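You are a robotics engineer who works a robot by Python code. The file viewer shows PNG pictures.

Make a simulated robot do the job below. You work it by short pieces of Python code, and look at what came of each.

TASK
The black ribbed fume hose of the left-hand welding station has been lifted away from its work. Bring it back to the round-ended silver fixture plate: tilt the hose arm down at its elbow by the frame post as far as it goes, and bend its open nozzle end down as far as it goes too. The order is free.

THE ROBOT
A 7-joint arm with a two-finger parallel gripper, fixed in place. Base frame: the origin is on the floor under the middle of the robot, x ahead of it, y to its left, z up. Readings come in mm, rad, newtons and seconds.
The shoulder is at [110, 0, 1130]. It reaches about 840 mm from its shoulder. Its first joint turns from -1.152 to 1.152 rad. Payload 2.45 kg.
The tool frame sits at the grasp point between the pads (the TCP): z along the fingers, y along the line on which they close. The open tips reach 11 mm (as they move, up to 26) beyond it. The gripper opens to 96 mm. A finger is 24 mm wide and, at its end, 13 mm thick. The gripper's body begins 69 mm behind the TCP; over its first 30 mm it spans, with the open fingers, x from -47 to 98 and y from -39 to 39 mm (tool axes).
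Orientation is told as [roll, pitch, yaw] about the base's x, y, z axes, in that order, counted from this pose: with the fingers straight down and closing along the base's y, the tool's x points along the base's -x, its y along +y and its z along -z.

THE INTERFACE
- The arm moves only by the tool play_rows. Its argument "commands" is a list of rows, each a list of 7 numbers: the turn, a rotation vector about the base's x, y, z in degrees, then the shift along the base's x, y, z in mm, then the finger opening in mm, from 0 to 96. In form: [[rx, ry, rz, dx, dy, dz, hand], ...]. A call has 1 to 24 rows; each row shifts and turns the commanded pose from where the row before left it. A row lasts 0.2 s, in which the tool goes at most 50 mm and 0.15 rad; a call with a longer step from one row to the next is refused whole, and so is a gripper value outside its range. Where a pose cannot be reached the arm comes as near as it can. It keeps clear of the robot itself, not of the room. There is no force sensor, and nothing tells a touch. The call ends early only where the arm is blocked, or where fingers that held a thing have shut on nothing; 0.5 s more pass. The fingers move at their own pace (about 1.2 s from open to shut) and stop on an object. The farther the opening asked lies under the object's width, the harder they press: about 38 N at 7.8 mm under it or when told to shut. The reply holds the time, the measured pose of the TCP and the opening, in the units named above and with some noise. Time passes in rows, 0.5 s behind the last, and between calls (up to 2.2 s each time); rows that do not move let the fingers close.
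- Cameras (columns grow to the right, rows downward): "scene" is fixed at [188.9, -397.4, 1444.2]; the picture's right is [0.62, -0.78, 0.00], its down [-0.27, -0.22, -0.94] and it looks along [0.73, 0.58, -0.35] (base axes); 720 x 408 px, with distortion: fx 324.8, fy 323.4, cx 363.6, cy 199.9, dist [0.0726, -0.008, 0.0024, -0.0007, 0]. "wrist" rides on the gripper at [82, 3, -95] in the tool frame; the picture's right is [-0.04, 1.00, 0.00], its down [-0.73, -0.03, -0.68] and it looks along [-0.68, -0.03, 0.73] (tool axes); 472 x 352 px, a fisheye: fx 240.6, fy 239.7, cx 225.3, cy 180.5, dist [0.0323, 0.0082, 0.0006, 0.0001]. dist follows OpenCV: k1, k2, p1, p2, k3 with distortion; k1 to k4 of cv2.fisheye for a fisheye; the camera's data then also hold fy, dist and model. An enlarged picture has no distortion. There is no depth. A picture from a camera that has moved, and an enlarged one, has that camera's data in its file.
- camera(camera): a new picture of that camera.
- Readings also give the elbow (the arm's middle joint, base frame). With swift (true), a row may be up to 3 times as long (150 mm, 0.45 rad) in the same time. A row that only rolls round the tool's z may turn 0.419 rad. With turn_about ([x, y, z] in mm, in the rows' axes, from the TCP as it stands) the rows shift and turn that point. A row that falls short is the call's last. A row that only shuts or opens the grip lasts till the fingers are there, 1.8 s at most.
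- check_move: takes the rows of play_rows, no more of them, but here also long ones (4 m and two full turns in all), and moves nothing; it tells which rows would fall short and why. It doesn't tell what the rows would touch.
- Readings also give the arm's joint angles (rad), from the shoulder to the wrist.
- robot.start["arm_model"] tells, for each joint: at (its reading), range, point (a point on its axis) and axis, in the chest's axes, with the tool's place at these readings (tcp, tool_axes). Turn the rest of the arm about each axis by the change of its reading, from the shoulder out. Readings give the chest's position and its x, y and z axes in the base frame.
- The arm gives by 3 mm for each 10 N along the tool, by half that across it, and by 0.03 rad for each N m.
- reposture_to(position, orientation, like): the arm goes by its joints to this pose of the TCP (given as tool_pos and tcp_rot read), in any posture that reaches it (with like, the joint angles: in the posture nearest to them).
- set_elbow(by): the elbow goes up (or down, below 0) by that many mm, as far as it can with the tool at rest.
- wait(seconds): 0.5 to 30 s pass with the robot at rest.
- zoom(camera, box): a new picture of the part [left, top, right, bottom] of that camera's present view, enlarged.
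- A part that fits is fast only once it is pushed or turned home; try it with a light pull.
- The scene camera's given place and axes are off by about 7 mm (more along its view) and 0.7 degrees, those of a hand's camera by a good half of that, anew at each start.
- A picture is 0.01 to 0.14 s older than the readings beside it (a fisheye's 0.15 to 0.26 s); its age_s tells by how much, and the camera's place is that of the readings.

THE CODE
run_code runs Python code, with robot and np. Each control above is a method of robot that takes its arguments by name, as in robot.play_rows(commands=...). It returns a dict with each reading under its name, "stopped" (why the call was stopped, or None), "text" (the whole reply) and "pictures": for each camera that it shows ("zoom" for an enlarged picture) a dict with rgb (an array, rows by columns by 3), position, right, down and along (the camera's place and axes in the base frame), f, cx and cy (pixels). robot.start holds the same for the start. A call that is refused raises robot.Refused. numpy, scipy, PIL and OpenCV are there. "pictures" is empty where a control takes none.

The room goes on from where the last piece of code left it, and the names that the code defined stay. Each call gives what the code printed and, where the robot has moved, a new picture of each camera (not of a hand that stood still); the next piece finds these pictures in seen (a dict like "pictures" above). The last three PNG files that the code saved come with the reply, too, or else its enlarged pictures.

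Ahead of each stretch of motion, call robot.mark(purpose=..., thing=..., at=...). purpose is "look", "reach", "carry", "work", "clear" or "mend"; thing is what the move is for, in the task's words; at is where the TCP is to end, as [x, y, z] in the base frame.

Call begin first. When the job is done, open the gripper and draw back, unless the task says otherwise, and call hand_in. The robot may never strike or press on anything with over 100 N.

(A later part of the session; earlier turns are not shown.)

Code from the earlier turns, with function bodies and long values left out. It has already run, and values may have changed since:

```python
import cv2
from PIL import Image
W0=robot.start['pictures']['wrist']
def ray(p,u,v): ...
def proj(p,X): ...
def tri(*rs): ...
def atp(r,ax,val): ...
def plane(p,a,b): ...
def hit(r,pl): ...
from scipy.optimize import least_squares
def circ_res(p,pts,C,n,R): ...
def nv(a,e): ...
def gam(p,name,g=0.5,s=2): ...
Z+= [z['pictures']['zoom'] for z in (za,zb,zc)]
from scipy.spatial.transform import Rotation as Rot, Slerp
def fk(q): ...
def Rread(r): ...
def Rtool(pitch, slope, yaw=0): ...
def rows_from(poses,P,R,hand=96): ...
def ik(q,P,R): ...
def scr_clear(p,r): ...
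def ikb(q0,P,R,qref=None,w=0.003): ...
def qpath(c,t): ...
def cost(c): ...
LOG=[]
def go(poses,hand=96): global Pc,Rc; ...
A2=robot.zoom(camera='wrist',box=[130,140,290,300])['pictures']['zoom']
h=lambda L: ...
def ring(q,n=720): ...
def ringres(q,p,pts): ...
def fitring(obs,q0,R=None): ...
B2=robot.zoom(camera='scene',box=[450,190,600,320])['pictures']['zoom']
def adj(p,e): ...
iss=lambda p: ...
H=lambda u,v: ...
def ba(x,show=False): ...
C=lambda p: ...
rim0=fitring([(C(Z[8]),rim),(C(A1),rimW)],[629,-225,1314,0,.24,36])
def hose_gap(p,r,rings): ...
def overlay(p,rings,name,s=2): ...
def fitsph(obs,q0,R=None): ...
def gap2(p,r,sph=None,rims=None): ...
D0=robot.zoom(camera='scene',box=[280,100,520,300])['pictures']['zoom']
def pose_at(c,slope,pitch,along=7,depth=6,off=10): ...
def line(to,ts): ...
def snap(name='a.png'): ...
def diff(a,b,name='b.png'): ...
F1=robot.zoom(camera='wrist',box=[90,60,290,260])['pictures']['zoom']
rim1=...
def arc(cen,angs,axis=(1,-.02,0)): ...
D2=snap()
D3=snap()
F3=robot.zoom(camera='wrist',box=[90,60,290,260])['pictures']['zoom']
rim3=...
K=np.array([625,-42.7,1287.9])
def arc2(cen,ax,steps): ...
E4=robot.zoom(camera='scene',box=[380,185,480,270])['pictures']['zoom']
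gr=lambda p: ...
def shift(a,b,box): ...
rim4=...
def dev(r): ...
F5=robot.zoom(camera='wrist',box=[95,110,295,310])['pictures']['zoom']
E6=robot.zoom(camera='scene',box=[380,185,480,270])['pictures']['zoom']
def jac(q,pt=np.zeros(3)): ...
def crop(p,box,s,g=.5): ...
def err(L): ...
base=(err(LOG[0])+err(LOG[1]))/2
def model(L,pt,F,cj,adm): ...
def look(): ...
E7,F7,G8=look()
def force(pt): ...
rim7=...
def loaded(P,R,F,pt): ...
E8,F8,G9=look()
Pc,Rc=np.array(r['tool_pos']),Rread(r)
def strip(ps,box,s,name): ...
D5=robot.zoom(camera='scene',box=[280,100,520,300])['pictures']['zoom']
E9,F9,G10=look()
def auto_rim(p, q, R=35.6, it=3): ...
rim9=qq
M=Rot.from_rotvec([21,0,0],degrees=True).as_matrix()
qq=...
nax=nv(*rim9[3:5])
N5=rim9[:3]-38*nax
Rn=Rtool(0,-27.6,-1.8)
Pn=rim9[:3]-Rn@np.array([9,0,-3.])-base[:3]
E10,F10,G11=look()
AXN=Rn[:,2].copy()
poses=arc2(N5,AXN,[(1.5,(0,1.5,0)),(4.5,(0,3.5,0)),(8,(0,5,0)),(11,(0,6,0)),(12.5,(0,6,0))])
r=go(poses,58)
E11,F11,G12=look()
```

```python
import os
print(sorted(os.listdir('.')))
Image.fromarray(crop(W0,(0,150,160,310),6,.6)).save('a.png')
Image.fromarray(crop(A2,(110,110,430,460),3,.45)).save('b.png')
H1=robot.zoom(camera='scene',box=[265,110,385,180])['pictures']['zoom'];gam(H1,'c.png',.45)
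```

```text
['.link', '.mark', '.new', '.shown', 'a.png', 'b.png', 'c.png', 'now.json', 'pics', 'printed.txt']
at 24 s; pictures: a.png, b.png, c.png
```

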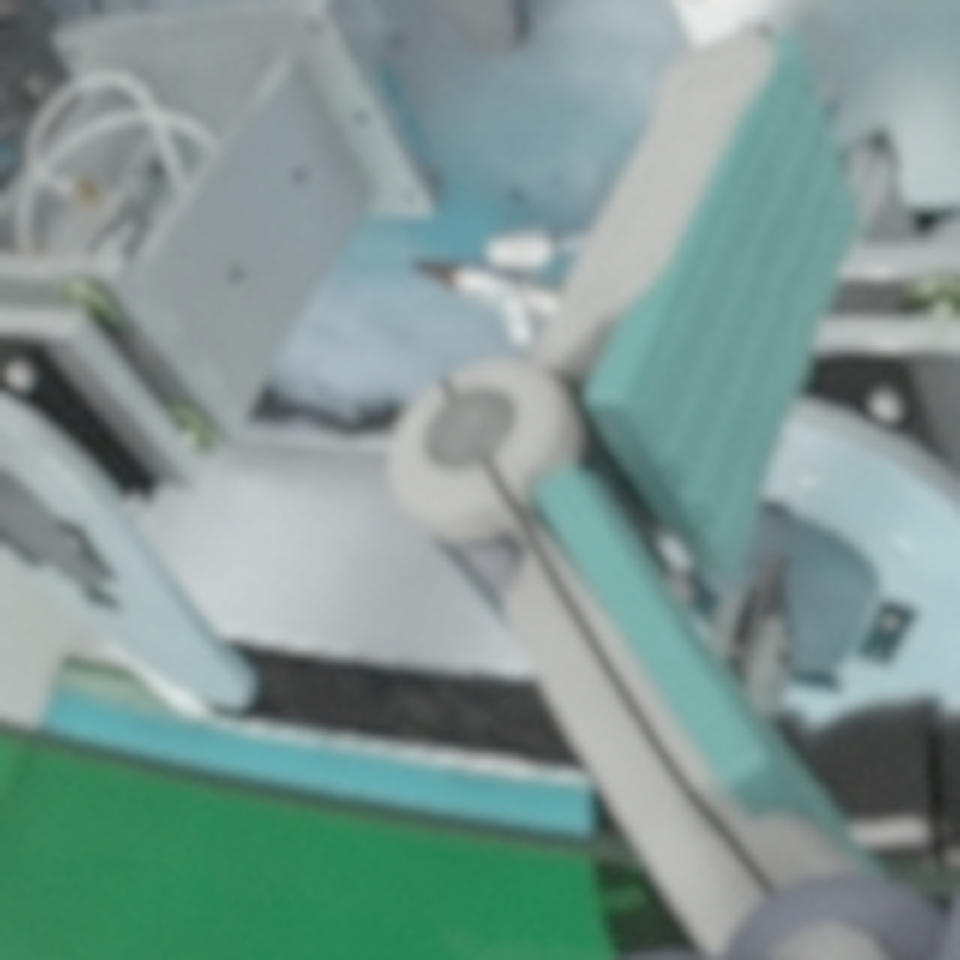

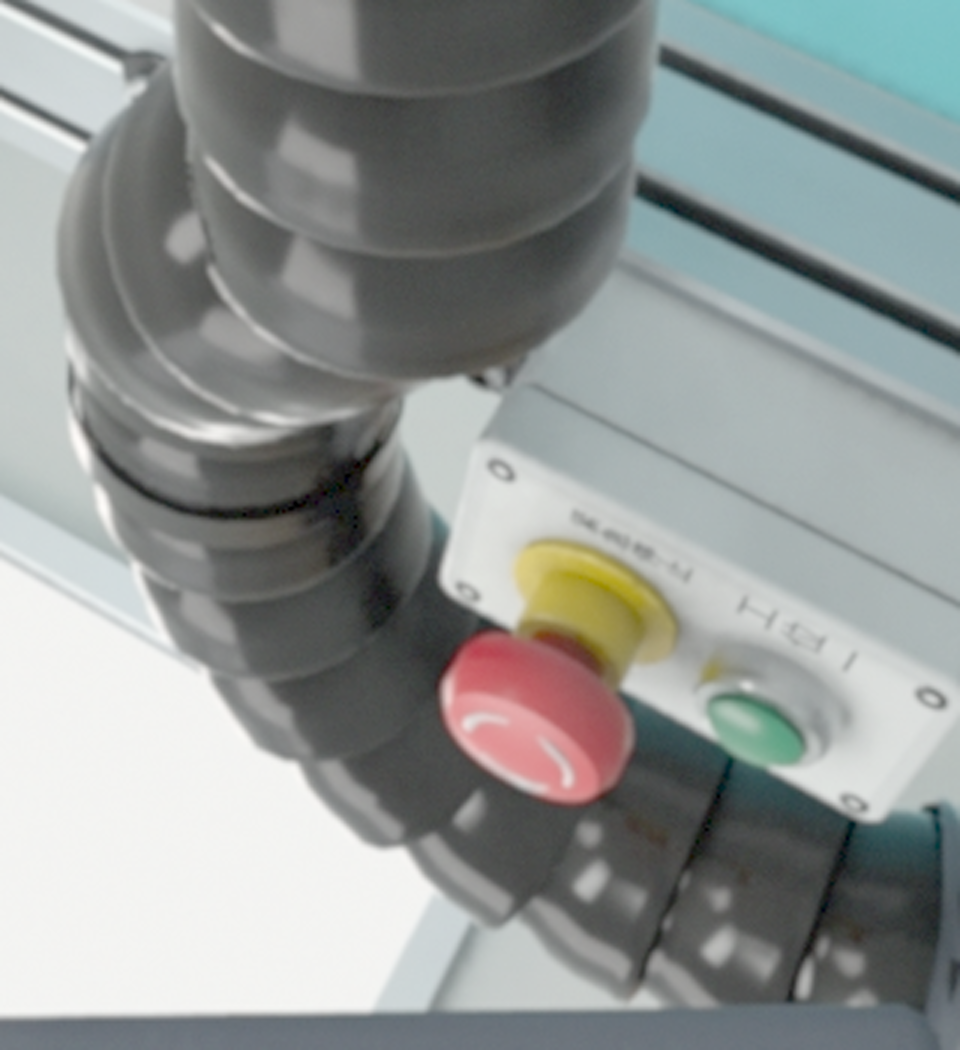

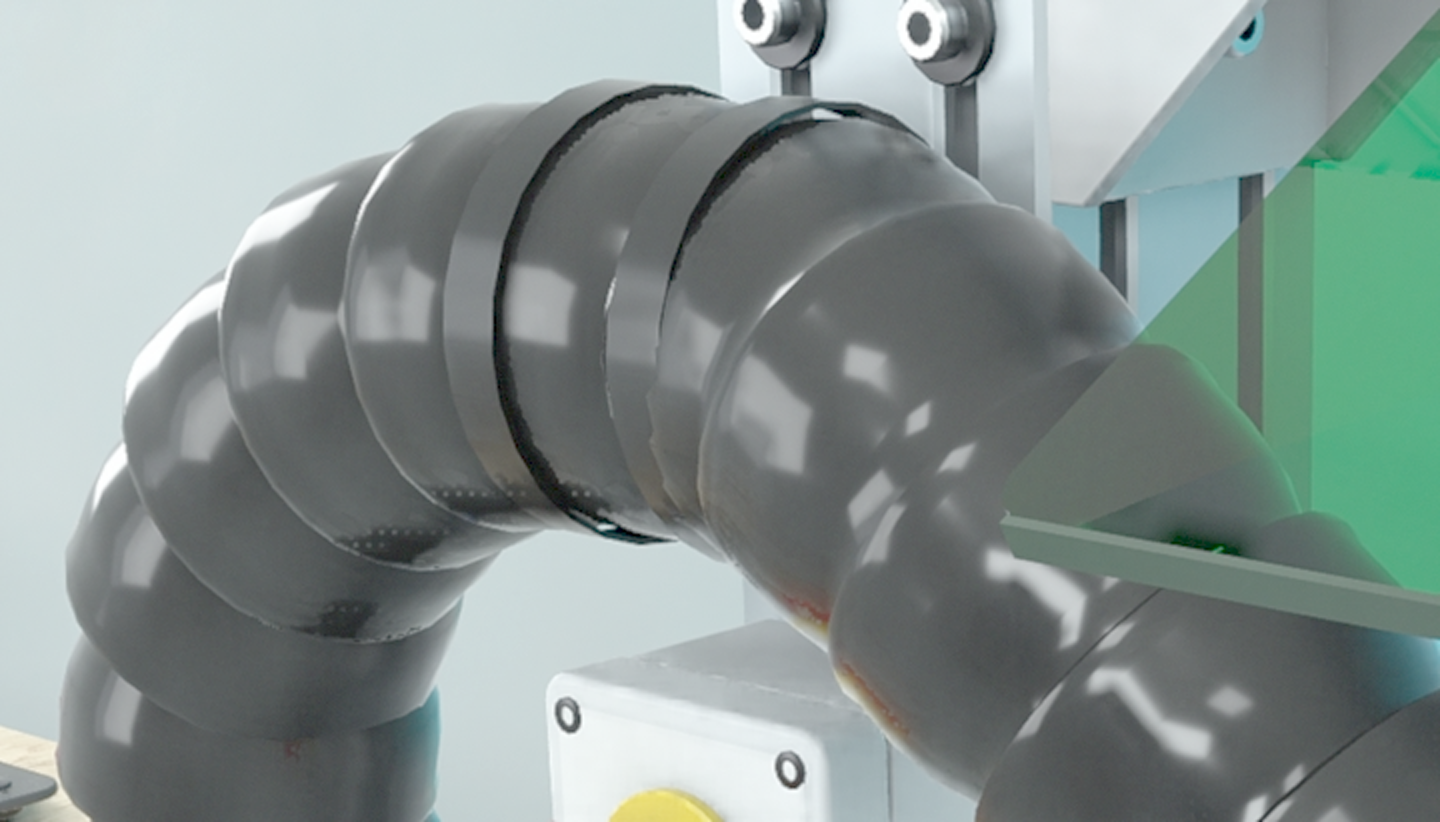

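```python
w3=lambda L:[(110+u/3-.33,110+v/3-.33) for u,v in L];c4=lambda L:[(320+u/4-.37,60+v/4-.37) for u,v in L]
sets={
'm3':([(H1,h([(124,410),(135,490),(175,565),(250,617),(350,642),(430,627),(462,600)])),(A2,w3([(250,735),(320,760),(390,735),(440,680)]))],[660,190,1290,0,.9,36]),
'm2':([(H1,h([(222,320),(232,410),(275,495),(340,550),(420,570),(490,556),(235,250)])),(A2,w3([(160,630),(210,668),(280,680),(360,645),(415,580),(435,520)]))],[655,160,1315,0,.5,36]),
'm1':([(H1,h([(342,300),(355,395),(395,470),(460,520),(520,531),(355,220),(390,158),(440,120)])),(A2,w3([(135,560),(170,588),(240,601),(320,588),(375,550),(405,490)]))],[650,125,1328,0,.2,36]),
'strap1':([(H1,h([(495,330),(505,250),(540,170),(590,115),(650,86),(700,88),(505,410),(535,480),(590,528),(650,543)])),(A2,w3([(75,410),(120,475),(220,517),(310,507),(385,442)]))],[646,85,1333,0,0,39]),
'A':([(Z[11],c4([(197,590),(210,480),(250,395),(320,315),(410,250),(510,212),(600,204),(655,216),(207,665)])),(A2,w3([(58,260),(75,345),(130,410),(220,443),(300,432)]))],[635,25,1325,-.3,-.4,36]),
'B':([(Z[11],c4([(372,820),(385,740),(440,650),(560,530),(700,435),(790,409),(850,410),(385,870)])),(A2,w3([(103,200),(120,290),(165,370),(250,420),(330,420),(400,385)]))],[628,-5,1310,-.2,-.6,36])}
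RR={}
for k,(o,q_) in sets.items():
    print(k,end=' ');RR[k]=fitring([(C(p),pts) for p,pts in o],q_,R=None if k=='strap1' else 37)
print('strap2',end=' ');fitring([(C(H1),h([(660,330),(680,240),(720,170),(780,118),(840,101),(895,117),(922,140)]))],[646,50,1333,0,0,39],R=RR['strap1'][5])
print('rib1 now',end=' ');fitring([(C(G9),h([(542,385),(548,362),(580,320),(630,275),(690,240),(708,244)]))],[625,-35,1293,0,-.65,37],R=37)
print(sorted(os.listdir('pics')))
```

```text
m3 [ 640.19  175.85 1294.43] az,el [-15.73  30.04] R 37.1 rms 0.5
m2 [ 639.92  152.28 1313.16] az,el [-0.94 18.13] R 37.2 rms 0.82
m1 [ 640.12  125.97 1324.79] az,el [8.48 6.14] R 37.1 rms 0.95
strap1 [ 641.68   82.57 1331.38] az,el [ 2.56 -2.27] R 39.2 rms 0.43
A [ 629.27   18.83 1325.32] az,el [-11.62 -20.96] R 37.2 rms 0.61
B [ 622.34  -12.38 1310.76] az,el [ -3.12 -32.  ] R 37.1 rms 0.57
strap2 [ 707.16  108.67 1320.61] az,el [-2.81 -6.9 ] R 39.2 rms 0.03
rib1 now [ 639.04  -30.08 1287.4 ] az,el [  5.13 -39.37] R 37.0 rms 0.03
['000_scene.json', '000_scene.png', '000_wrist.json', '000_wrist.png', '001_scene.json', '001_scene.png', '001_wrist.json', '001_wrist.png', '002_zoom.json', '002_zoom.png', '003_zoom.json', '003_zoom.png', '004_zoom.json', '004_zoom.png', '005_zoom.json', '005_zoom.png', '006_zoom.json', '006_zoom.png', '007_zoom.json', '007_zoom.png', '008_zoom.json', '008_zoom.png', '009_zoom.json', '009_zoom.png', '010_zoom.json', '010_zoom.png', '011_zoom.json', '011_zoom.png', '012_zoom.json', '012_zoom.png', '013_zoom.json', '013_zoom.png', '014_zoom.json', '014_zoom.png', '015_zoom.json', '015_zoom.png', '017_scene.json', '017_scene.png', '017_wrist.json', '017_wrist.png', '019_scene.json', '019_scene.png', '019_wrist.json', '019_wrist.png', '021_scene.json', '021_scene.png', '021_wrist.json',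 '021_wrist.png', '023_scene.json', '023_scene.png', '023_wrist.json', '023_wrist.png', '024_zoom.json', '024_zoom.png', '025_zoom.json', '025_zoom.png', '026_zoom.json', '026_zoom.png', '027_zoom.json', '027_zoom.png', '028_zoom.json', '028_zoom.png', '029_zoom.json', '029_zoom.png', '031_scene.json', '031_scene.png', '031_wrist.json', '031_wrist.png', '033_zoom.json', '033_zoom.png', '034_scene.json', '034_scene.png', '034_wrist.json', '034_wrist.png', '036_zoom.json', '036_zoom.png', '037_wrist.json', '037_wrist.png', '038_scene.json', '038_scene.png', '038_wrist.json', '038_wrist.png', '039_zoom.json', '039_zoom.png', '040_zoom.json', '040_zoom.png', '041_zoom.json', '041_zoom.png', '044_zoom.json', '044_zoom.png', '045_scene.json', '045_scene.png', '045_wrist.json', '045_wrist.png', '047_zoom.json', '047_zoom.png', '048_scene.json', '048_scene.png', '048_wrist.json', '048_wrist.png', '049_zoom.json', '049_zoom.png', '050_zoom.json', '050_zoom.png', '052_zoom.json', '052_zoom.png', '053_scene.json', '053_scene.png', '053_wrist.json', '053_wrist.png', '054_zoom.json', '054_zoom.png', '055_zoom.json', '055_zoom.png', '056_zoom.json', '056_zoom.png', '058_zoom.json', '058_zoom.png', '059_zoom.json', '059_zoom.png', '060_zoom.json', '060_zoom.png', '061_scene.json', '061_scene.png', '061_wrist.json', '061_wrist.png', '063_zoom.json', '063_zoom.png', '064_zoom.json', '064_zoom.png', '065_zoom.json', '065_zoom.png', '066_scene.json', '066_scene.png', '066_wrist.json', '066_wrist.png', '067_zoom.json', '067_zoom.png', '068_zoom.json', '068_zoom.png', '069_zoom.json', '069_zoom.png', '071_zoom.json', '071_zoom.png', '072_zoom.json', '072_zoom.png', '073_zoom.json', '073_zoom.png', '074_scene.json', '074_scene.png', '074_wrist.json', '074_wrist.png', '077_zoom.json', '077_zoom.png',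 '078_zoom.json', '078_zoom.png', '079_zoom.json', '079_zoom.png', '080_scene.json', '080_scene.png', '080_wrist.json', '080_wrist.png', '081_zoom.json', '081_zoom.png', '082_zoom.json', '082_zoom.png', '083_zoom.json', '083_zoom.png', '084_zoom.json', '084_zoom.png', '086_zoom.json', '086_zoom.png', '087_zoom.json', '087_zoom.png', '088_zoom.json', '088_zoom.png', '090_zoom.json', '090_zoom.png', '091_zoom.json', '091_zoom.png', '092_zoom.json', '092_zoom.png', '093_scene.json', '093_scene.png', '093_wrist.json', '093_wrist.png', '094_zoom.json', '094_zoom.png']
at 24 s; pictures: none, as the robot has not moved
```

```python
import json
def load(n):
    j=json.load(open(f'pics/{n}.json'));p={k:(np.array(v) if isinstance(v,list) else v) for k,v in j.items()};p['rgb']=np.array(Image.open(f'pics/{n}.png').convert('RGB'));return p
P2=load('045_wrist');print(P2.keys())
res=[]
for n,q in [('034_wrist',rim0),('038_wrist',rim1),('045_wrist',np.r_[K+M@(rim1[:3]-K)+[4,0,0],-.07,-.19,33.6]),('048_wrist',rim3),('061_wrist',rim4)]:
    p=load(n);qq=auto_rim(p,np.r_[q[:5],33.6],33.6,it=5);res.append(qq);print(n,qq[:3],np.degrees(qq[3:5]))
overlay(P2,[res[2]],'a.png',3)
ims=[crop(load(n),(100,70,280,200),4,.35) for n in('038_wrist','045_wrist','048_wrist')]
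Image.fromarray(np.vstack(ims)).save('b.png')
def f(x):
    a=np.array([np.cos(x[0])*np.cos(x[1]),np.sin(x[0])*np.cos(x[1]),np.sin(x[1])]);k=np.array([625,x[2],x[3]]);out=[]
    for g,q in zip(x[4:],res[2:4]):
        M_=Rot.from_rotvec(a*g).as_matrix();out+=list(k+M_@(res[1][:3]-k)-q[:3])+list(40*(M_@nv(*res[1][3:5])-nv(*q[3:5])))
    return out
s_=least_squares(f,[0,0,-42,1288,.35,.6]);print(np.degrees(s_.x[[0,1,4,5]]),s_.x[2:4],s_.fun)
```

```text
dict_keys(['position', 'right', 'down', 'along', 'f', 'cx', 'cy', 'fy', 'dist', 'model', 'age_s', 'rgb'])
034_wrist [ 614.18 -229.02 1317.78] [-5.4  14.62]
038_wrist [ 620.26 -231.62 1301.42] [-4.31 10.33]
045_wrist [ 624.17 -223.76 1238.25] [-3.62 -9.66]
048_wrist [ 631.52 -209.94 1199.91] [ -1.95 -22.39]
061_wrist [ 634.17 -203.53 1185.54] [ -0.03 -26.93]
[-22.69   1.01  20.85  34.31] [ -42.3  1289.84] [ 0.16 -1.03 -0.31 -0.25 -0.01  0.14 -0.02  0.57  0.25 -0.34 -0.05  0.15]
at 24 s; pictures: a.png, b.png
```

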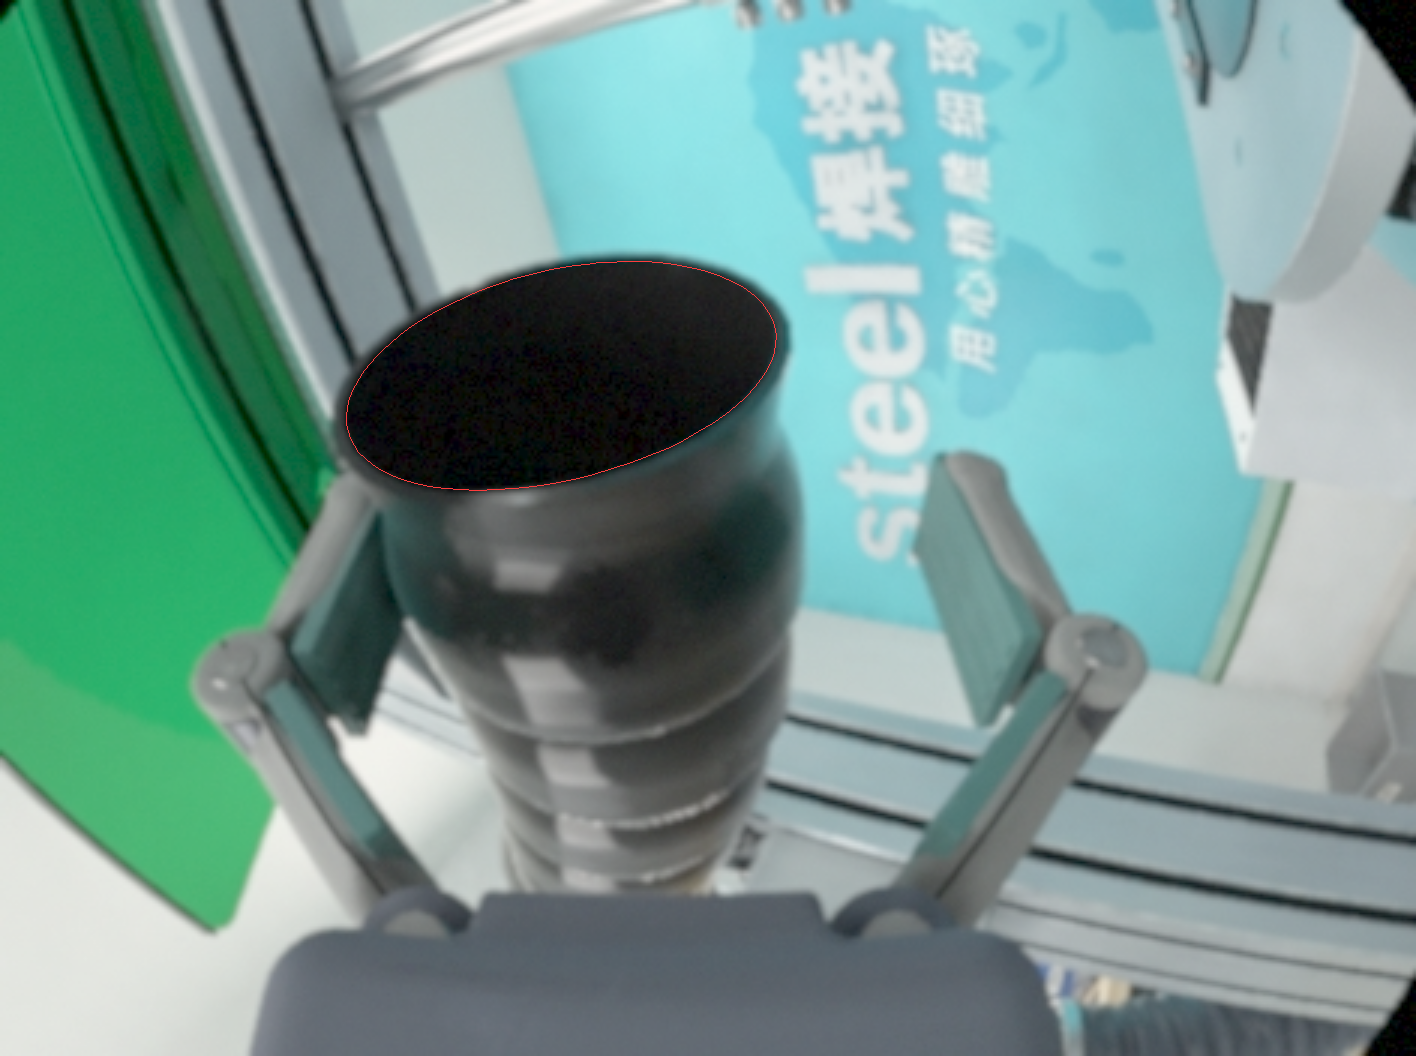

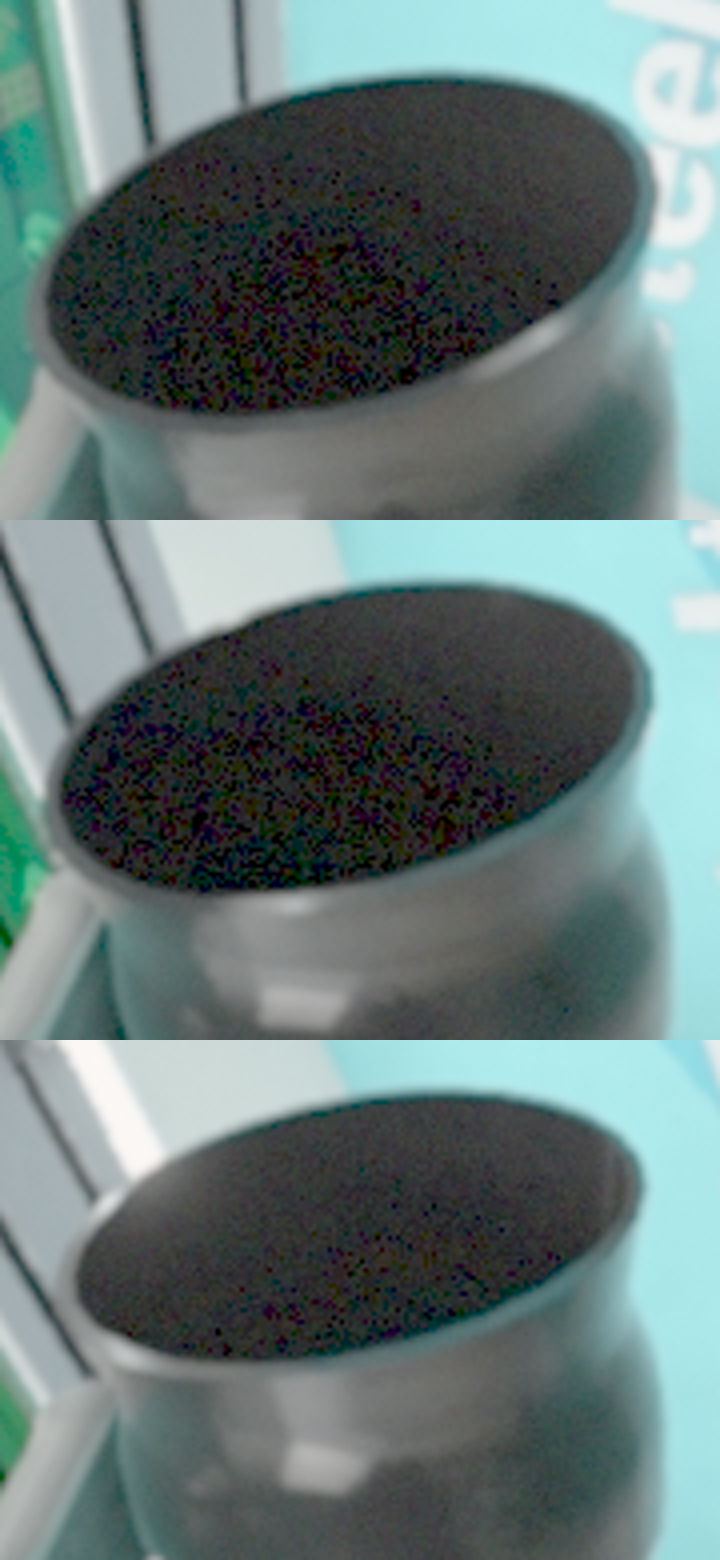

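```python
S=np.array([641,52,1331.])
def fsph(p,pts,x):
    rs=[ray(C(p),*uv) for uv in pts]
    return least_squares(lambda q:[np.linalg.norm(np.cross(q-o,d))-38 for o,d in rs]+[q[0]-x],[x,-140,1220]).x
print('ball4 from outline',fsph(E4,h([(660,145),(705,195),(385,455),(440,495)]),634),'ball5',fsph(E4,h([(800,268),(850,318),(520,595),(570,628)]),635),N5)
B4=np.array([634,-137.5,1221.5])
Rh=Rtool(0,-31,2);Rb=Rh@Rot.from_euler('y',15,degrees=True).as_matrix()
Pb=B4+4*Rb[:,2]-base[:3]*.5
plate=np.array([atp(ray(C(B2),*uv),2,1130) for uv in h([(620,275),(450,322),(360,360),(325,420),(345,490),(420,562),(540,627),(700,670),(860,682),(980,660),(1045,600)])]);print(plate[:,:2].round().tolist())
print('lower plate corner',tri(ray(C(B2),*H(260,624)),ray(C(Z[5]),308,66)))
CAM=np.array([[x,y,z] for x in(70,95,120) for y in(-22,0,22) for z in(-80,-130)]+[[x,y,z] for x in(-13,13) for y,z in[(52,18),(63,-32)]]+[[47,42,-69]],float)
for g in (0,10,20,25,30,35):
    Mz=Rot.from_euler('z',g,degrees=True).as_matrix();p=S+Mz@(Pb-S);R_=Mz@Rb;X=p+CAM@R_.T
    print(g,p,'lowest',X[:,2].min().round(),'to rod',np.linalg.norm(X-[701,-281,1215],axis=1).min().round(),'screen',round(scr_clear(p,R_)),ikb(r['joint angles'],p,R_)[0])
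```

```text
ball4 from outline [ 634.13 -135.64 1221.12] ball5 [ 635.04 -166.46 1202.68] [ 637.32 -168.83 1204.33]
[[864.0, -242.0], [795.0, -210.0], [753.0, -198.0], [713.0, -204.0], [681.0, -224.0], [660.0, -253.0], [652.0, -287.0], [659.0, -323.0], [678.0, -354.0], [706.0, -375.0], [744.0, -384.0]]
lower plate corner (array([ 692.4 , -196.17, 1059.04]), [6.723631531767915, 6.723631531767845])
0 [ 637.1  -138.63 1220.65] lowest 1153.0 to rod 170.0 screen 44 [ 0.72  0.25  0.48  2.12 -0.09 -0.63 -1.1 ]
10 [ 670.26 -136.41 1220.65] lowest 1153.0 to rod 124.0 screen 40 [ 0.76  0.36  0.47  1.97 -0.5  -0.6  -0.83]
20 [ 702.53 -128.47 1220.65] lowest 1153.0 to rod 73.0 screen 39 [ 0.77  0.48  0.48  1.79 -0.9  -0.59 -0.55]
25 [ 718.03 -122.42 1220.65] lowest 1153.0 to rod 52.0 screen 33 [ 0.76  0.54  0.47  1.7  -1.09 -0.61 -0.4 ]
30 [ 732.94 -115.04 1220.65] lowest 1153.0 to rod 40.0 screen 36 [ 0.73  0.6   0.45  1.59 -1.27 -0.64 -0.25]
35 [ 747.15 -106.39 1220.65] lowest 1153.0 to rod 38.0 screen 46 [ 0.69  0.66  0.42  1.48 -1.43 -0.7  -0.11]
at 24 s; pictures: none, as the robot has not moved
```

```python
B4=np.array([634.5,-136.5,1221.3]);Pb=B4+3*Rb[:,2]-base[:3]*.5
poses=line((Pn+[0,0,-1],Rn),(.45,.85,1))
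sl=Slerp([0,1],Rot.from_matrix([Rn,Rb]))
poses+=[(Pn+(Pb-Pn)*t,sl(t).as_matrix()) for t in (.12,.35,.6,.83,.96,1,1)]
hand=[92]*7+[88,82,66]
print(robot.check_move(commands=rows_from(poses,Pc,Rc,hand))['text'])
robot.mark(purpose='reach',thing='fume hose arm',at=[float(v) for v in Pb])
r=go(poses,hand);dev(r)
E12,F12,G13=look();gam(G13,'a.png');diff(G12,G13,'b.png')
```

```text
every row is in reach
clock: 26.2
tool_pos: [635.5, -137.4, 1220.2]
tcp_rot: [-1.409, -0.527, 1.306]
width: 69.8
joint angles: [0.644, 0.234, 0.382, 2.126, -0.129, -0.63, -1.031]
elbow: [195.8, -49.8, 1438.6]
joints allow a turn about the tool's z of: [4.363, -2.094]
chest position: [110.0, 1.4, 1130.9]
chest axes: [[1.0, 0.0, 0.0], [0.0, 1.0, 0.0], [0.0, 0.0, 1.0]]
cmd [ 636.63 -137.44 1220.59] dev [-1.13  0.04 -0.39] dev tool [ 0.42  0.37 -1.05] rot dev [0.45 0.26 0.4 ]
dev tool [ 0.42  0.37 -1.05] rot tool [-0.52 -0.22  0.33] [0.644, 0.234, 0.382, 2.126, -0.129, -0.63, -1.031] [110.0, 1.4, 1130.9] 26.2
at 26 s; pictures: scene, wrist, a.png, b.png
```

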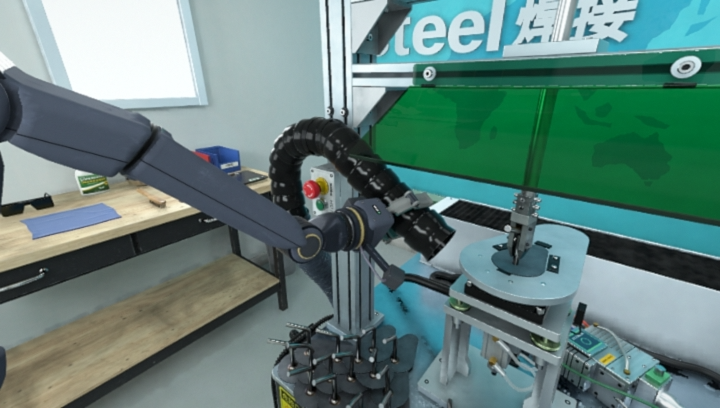

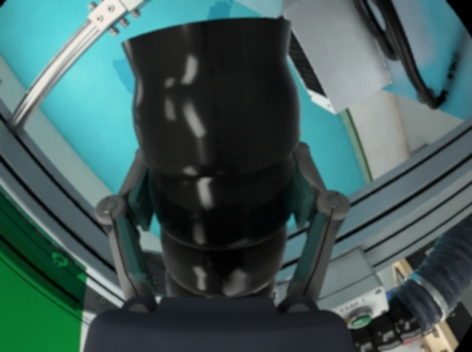

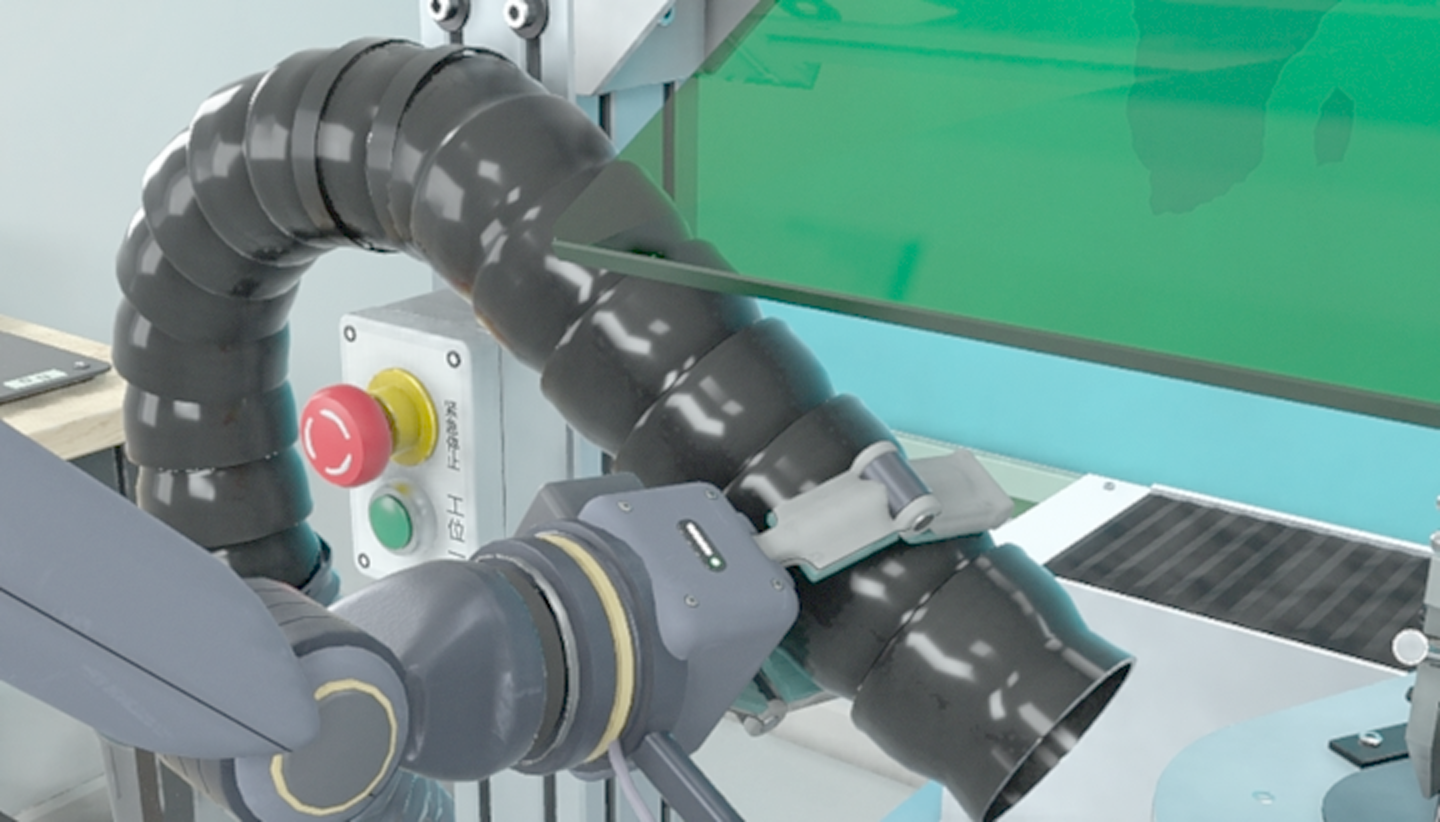

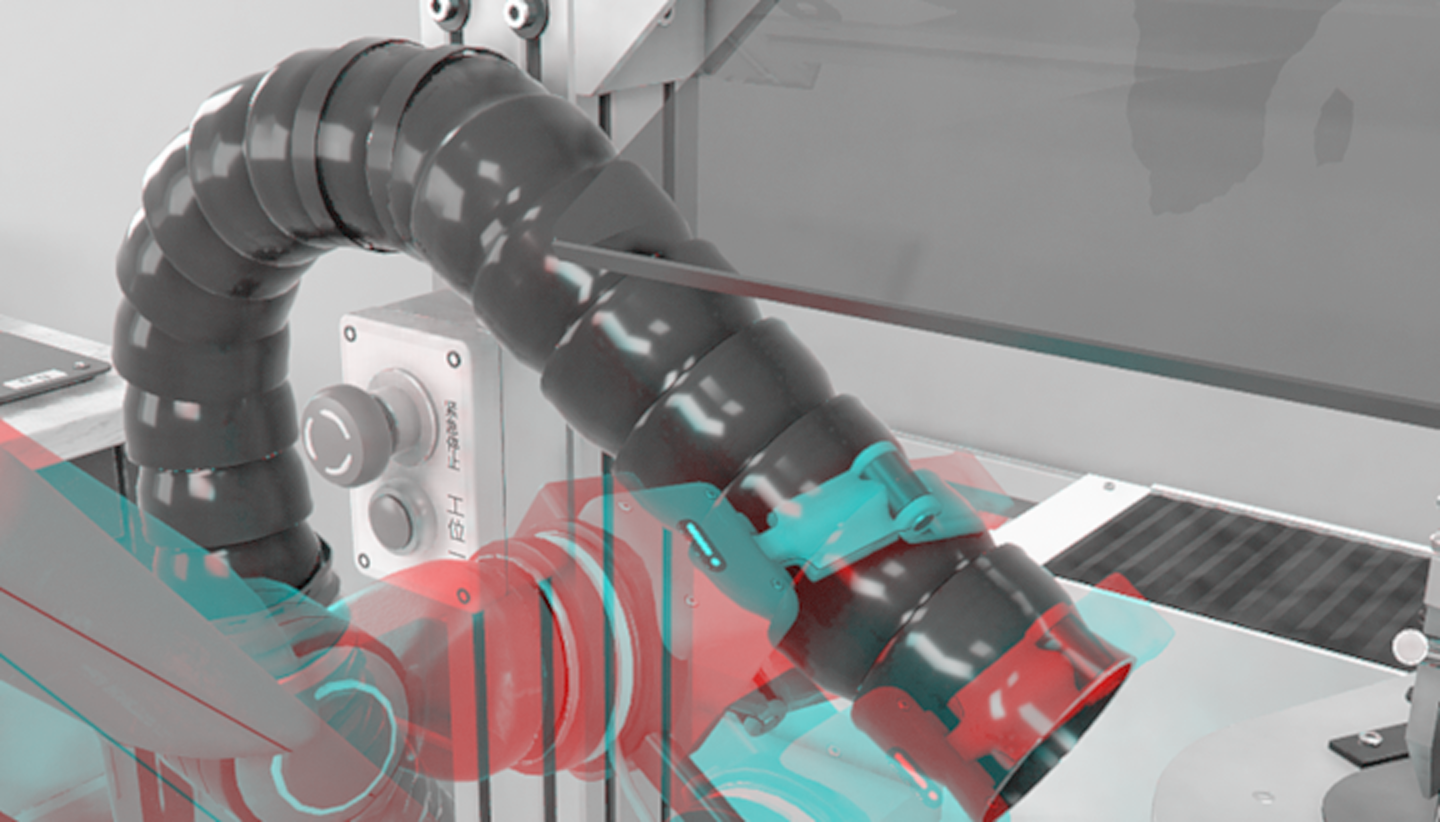

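```python
def swing(gs,dz):
    out=[]
    for g,d in zip(gs,dz):
        Mz=Rot.from_euler('z',g,degrees=True).as_matrix();out.append((S+Mz@(Pb-S)+[0,0,-d],Mz@Rb))
    return out
poses=swing([1,3.5,6.5,9.5,12.5,15.5,18,19],[2,4,5,5,5,5,5,5])
robot.mark(purpose='work',thing='fume hose arm at its elbow by the frame post',at=[float(v) for v in poses[-1][0]])
r=go(poses,62);dev(r)
E13,F13,G14=look();gam(G14,'a.png');diff(F12,F13,'b.png')
```

```text
clock: 28.3
tool_pos: [694.7, -131.9, 1220.2]
tcp_rot: [-1.417, -0.526, 1.639]
width: 69.8
joint angles: [0.86, 0.482, 0.578, 1.82, -0.871, -0.567, -0.602]
elbow: [231.4, -119.3, 1406.2]
joints allow a turn about the tool's z of: [3.84, -2.618]
chest position: [109.7, 1.3, 1130.9]
chest axes: [[1.0, 0.0, 0.0003], [0.0, 1.0, 0.0001], [-0.0003, -0.0001, 1.0]]
cmd [ 698.54 -128.55 1215.59] dev [-3.84 -3.35  4.61] dev tool [ 0.4  -4.86 -4.85] rot dev [ 0.3  -0.    0.25]
dev tool [ 0.4  -4.86 -4.85] rot tool [-0.11 -0.28  0.26] [0.86, 0.482, 0.578, 1.82, -0.871, -0.567, -0.602] [109.7, 1.3, 1130.9] 28.3
at 28 s; pictures: scene, wrist, a.png, b.png
```

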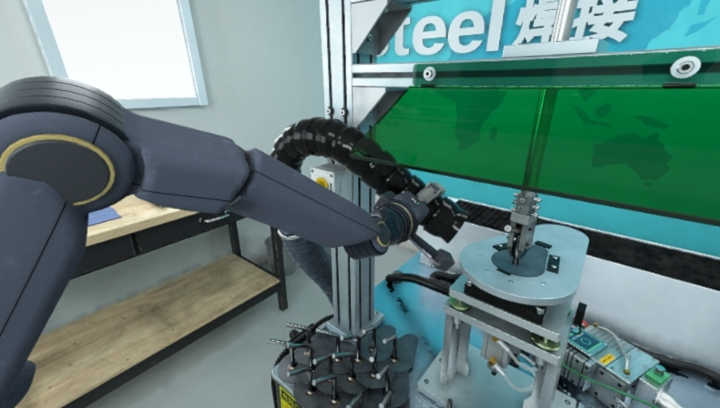

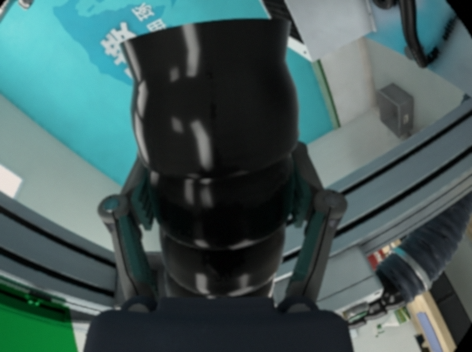

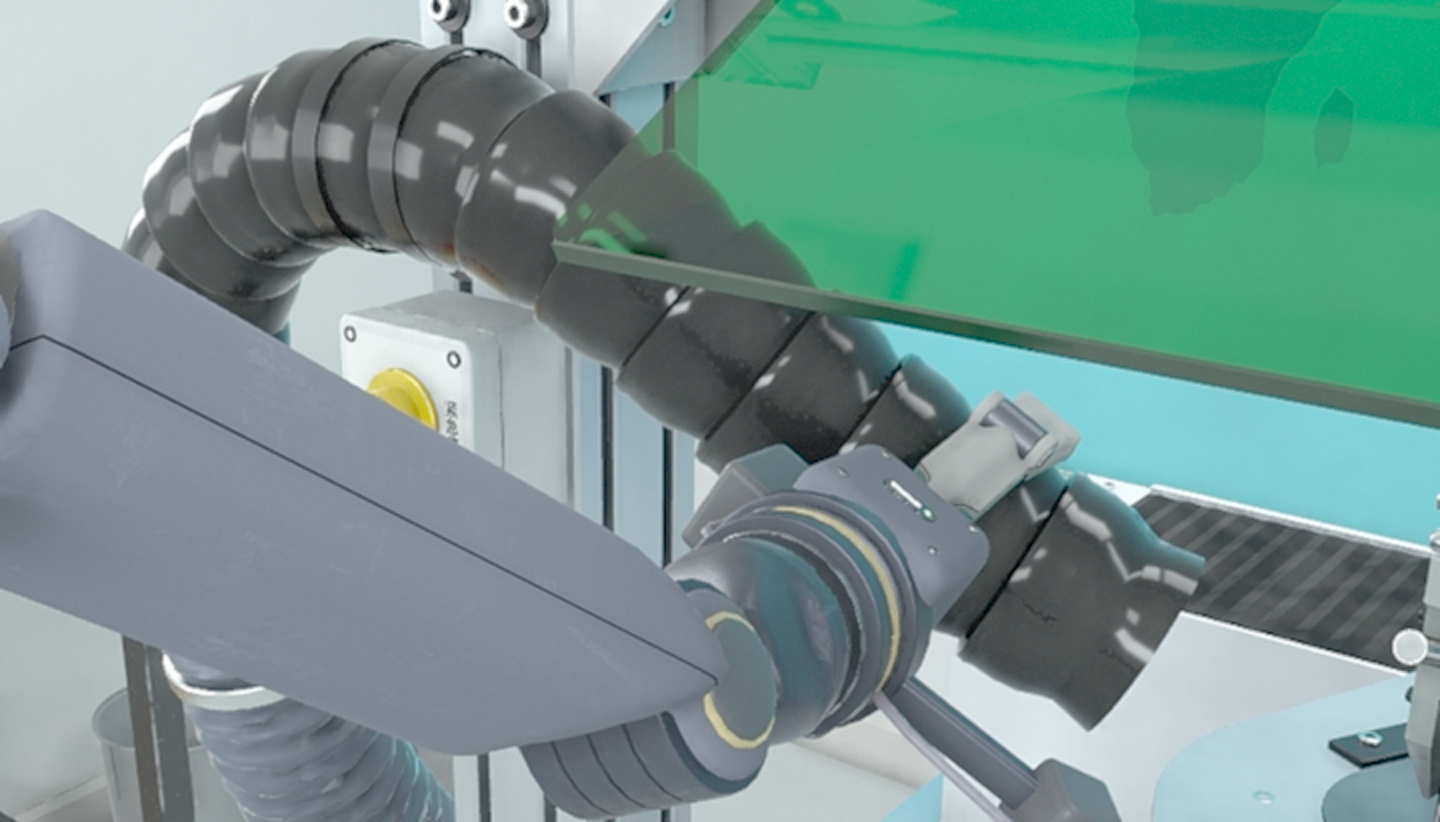

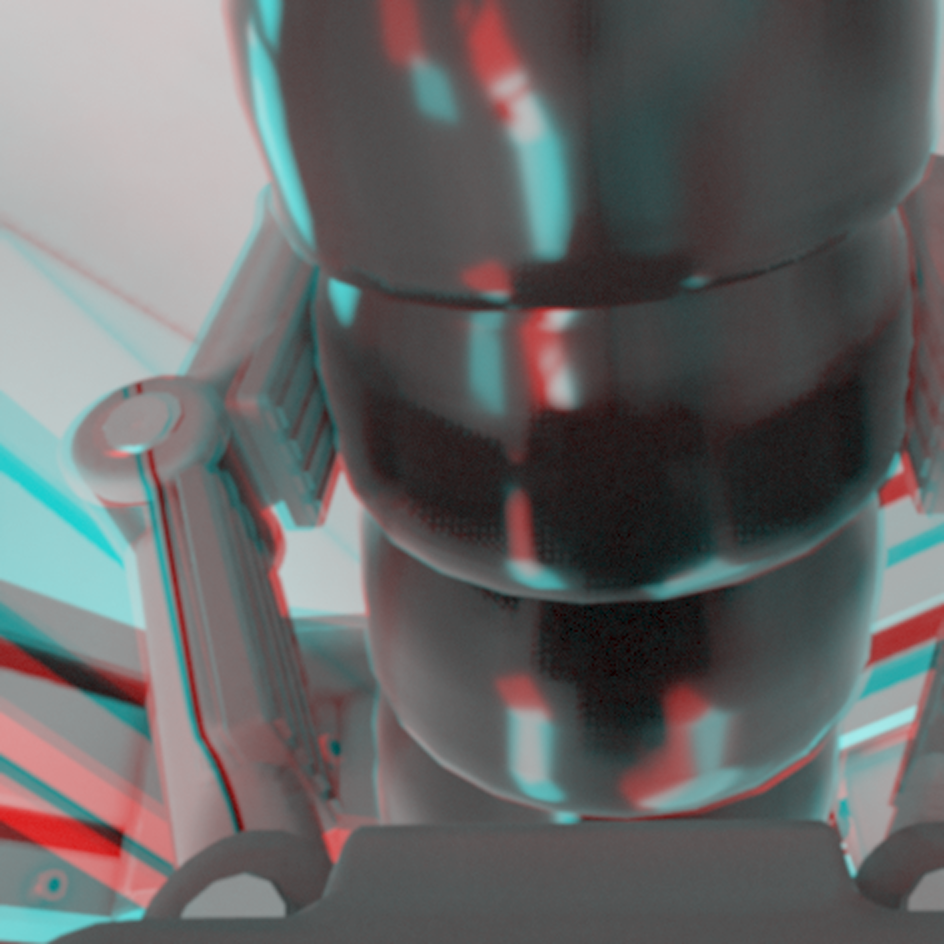

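```python
def ang(r):
    a=np.array(r['tool_pos'])-S;b=np.array([635.5,-137.4,0])-S;print('swing',np.degrees(np.arctan2(a[0],-a[1])-np.arctan2(b[0],-b[1])).round(2),'radius',np.hypot(*a[:2]).round(1))
ang(r)
poses=swing([20,22,23.5,24.2],[5]*4)
robot.mark(purpose='work',thing='fume hose arm at its elbow by the frame post',at=[float(v) for v in poses[-1][0]])
r=go(poses,62);dev(r);ang(r)
E14,F14,G15=look();diff(G14,G15,'a.png');diff(F13,F14,'b.png')
```

```text
swing 17.94 radius 191.6
clock: 29.5
tool_pos: [712.8, -127.5, 1219.7]
tcp_rot: [-1.415, -0.522, 1.722]
width: 69.8
joint angles: [0.876, 0.559, 0.62, 1.717, -1.079, -0.552, -0.469]
elbow: [244.0, -136.9, 1390.0]
joints allow a turn about the tool's z of: [3.665, -2.793]
chest position: [109.8, 1.2, 1130.9]
chest axes: [[1.0, 0.0, 0.0002], [0.0, 1.0, 0.0002], [-0.0002, -0.0002, 1.0]]
cmd [ 714.67 -122.59 1215.59] dev [-1.87 -4.91  4.11] dev tool [ 1.92 -5.37 -3.47] rot dev [ 0.06  0.09 -0.13]
dev tool [ 1.92 -5.37 -3.47] rot tool [0.   0.14 0.1 ] [0.876, 0.559, 0.62, 1.717, -1.079, -0.552, -0.469] [109.8, 1.2, 1130.9] 29.5
swing 23.46 radius 193.3
at 29 s; pictures: scene, wrist, a.png, b.png
```

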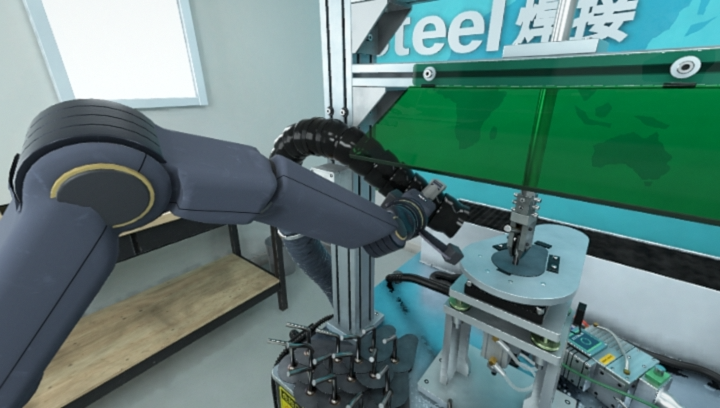

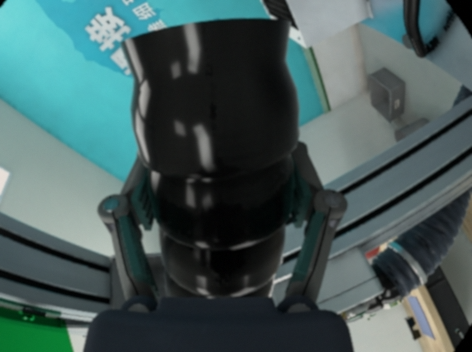

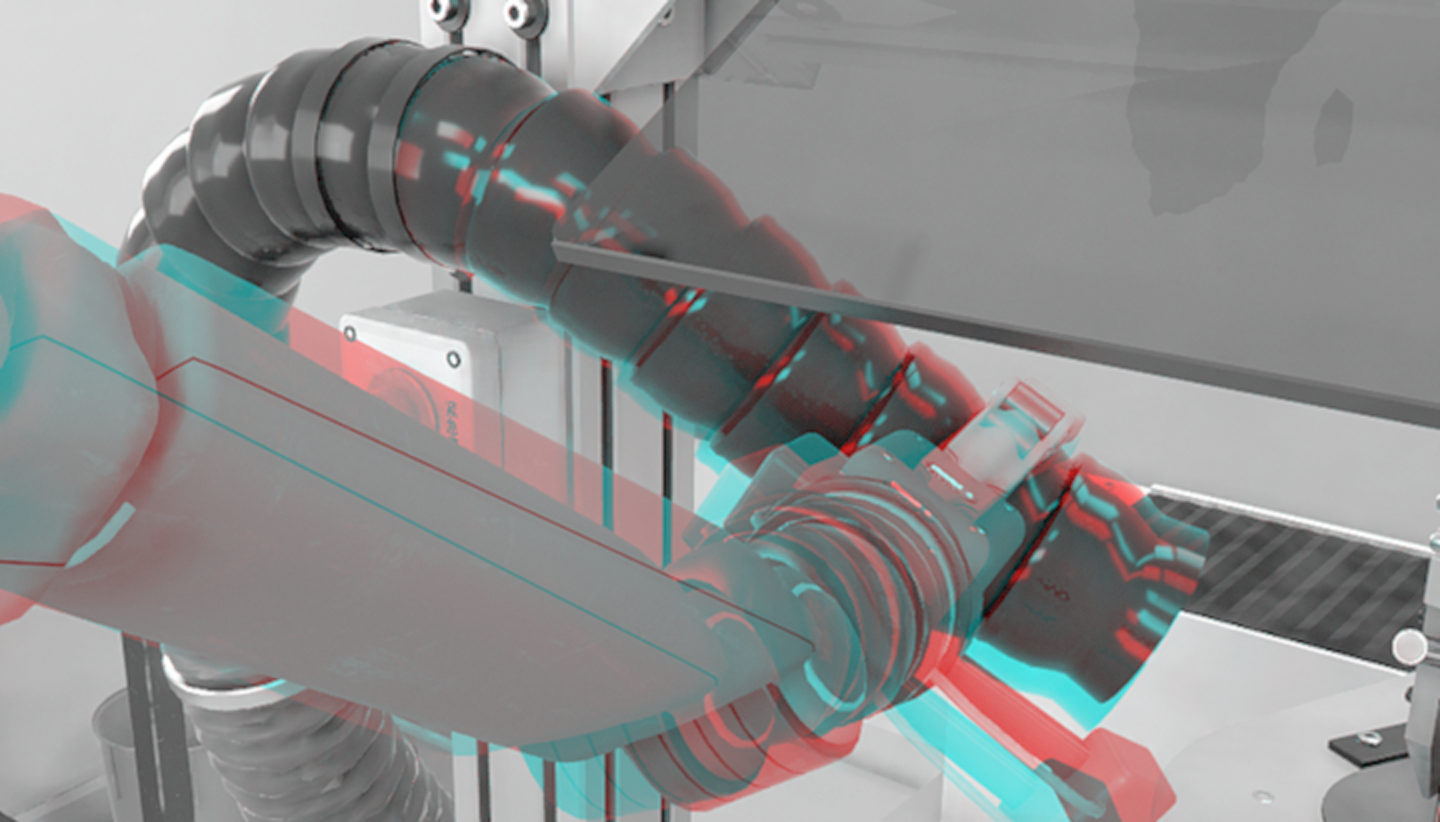

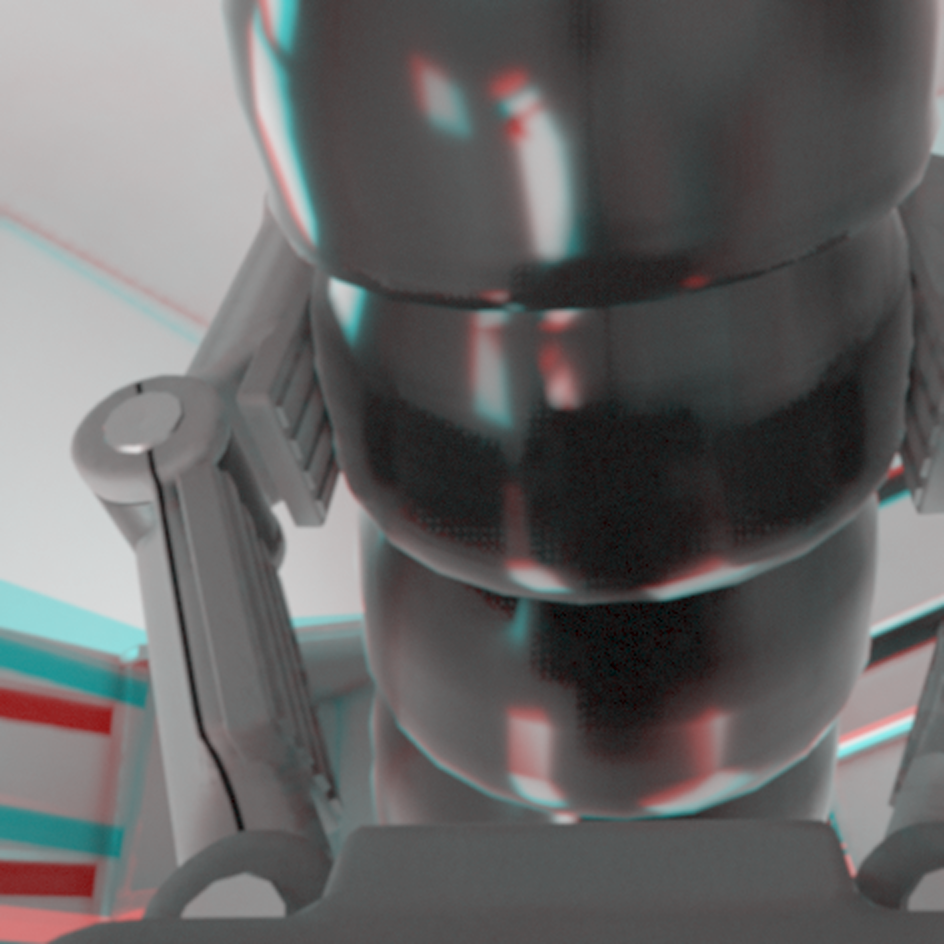

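```python
S=np.array([649.5,52,1331.]);ang(r)
poses=swing([25.3,27.3,28.8,29.5],[5]*4)
for g in (25,30,35,40,45):
    p,R_=swing([g],[0])[0];X=p+CAM@R_.T;i=np.argmin(X[:,1]+np.maximum(0,680-X[:,0]));print(g,p,X[i],round(scr_clear(p,R_)))
robot.mark(purpose='work',thing='fume hose arm at its elbow by the frame post',at=[float(v) for v in poses[-1][0]])
r=go(poses,62);dev(r);ang(r)
E15,F15,G16=look();diff(G15,G16,'a.png');diff(F14,F15,'b.png')
```

```text
swing 23.65 radius 190.3
25 [ 717.89 -125.13 1220.59] [ 663.56 -257.12 1190.41] 33
30 [ 733.07 -118.5  1220.59] [ 690.45 -254.72 1190.41] 37
35 [ 747.61 -110.57 1220.59] [ 671.78 -270.19 1197.07] 46
40 [ 761.41 -101.4  1220.59] [ 699.78 -267.02 1197.07] 56
45 [ 774.35  -91.06 1220.59] [ 727.39 -261.43 1197.07] 66
clock: 30.7
tool_pos: [725.1, -122.1, 1220.9]
tcp_rot: [-1.421, -0.521, 1.818]
width: 69.8
joint angles: [0.874, 0.63, 0.639, 1.616, -1.292, -0.571, -0.321]
elbow: [259.6, -150.6, 1377.4]
joints allow a turn about the tool's z of: [3.491, -2.793]
chest position: [109.9, 0.4, 1129.8]
chest axes: [[1.0, 0.0, 0.0006], [0.0, 1.0, 0.0], [-0.0006, 0.0, 1.0]]
cmd [ 731.58 -119.22 1215.59] dev [-6.48 -2.88  5.31] dev tool [-1.6  -4.07 -7.71] rot dev [ 0.07 -0.21 -0.1 ]
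dev tool [-1.6  -4.07 -7.71] rot tool [ 0.25 -0.02  0.01] [0.874, 0.63, 0.639, 1.616, -1.292, -0.571, -0.321] [109.9, 0.4, 1129.8] 30.7
swing 27.7 radius 189.8
at 31 s; pictures: scene, wrist, a.png, b.png
```

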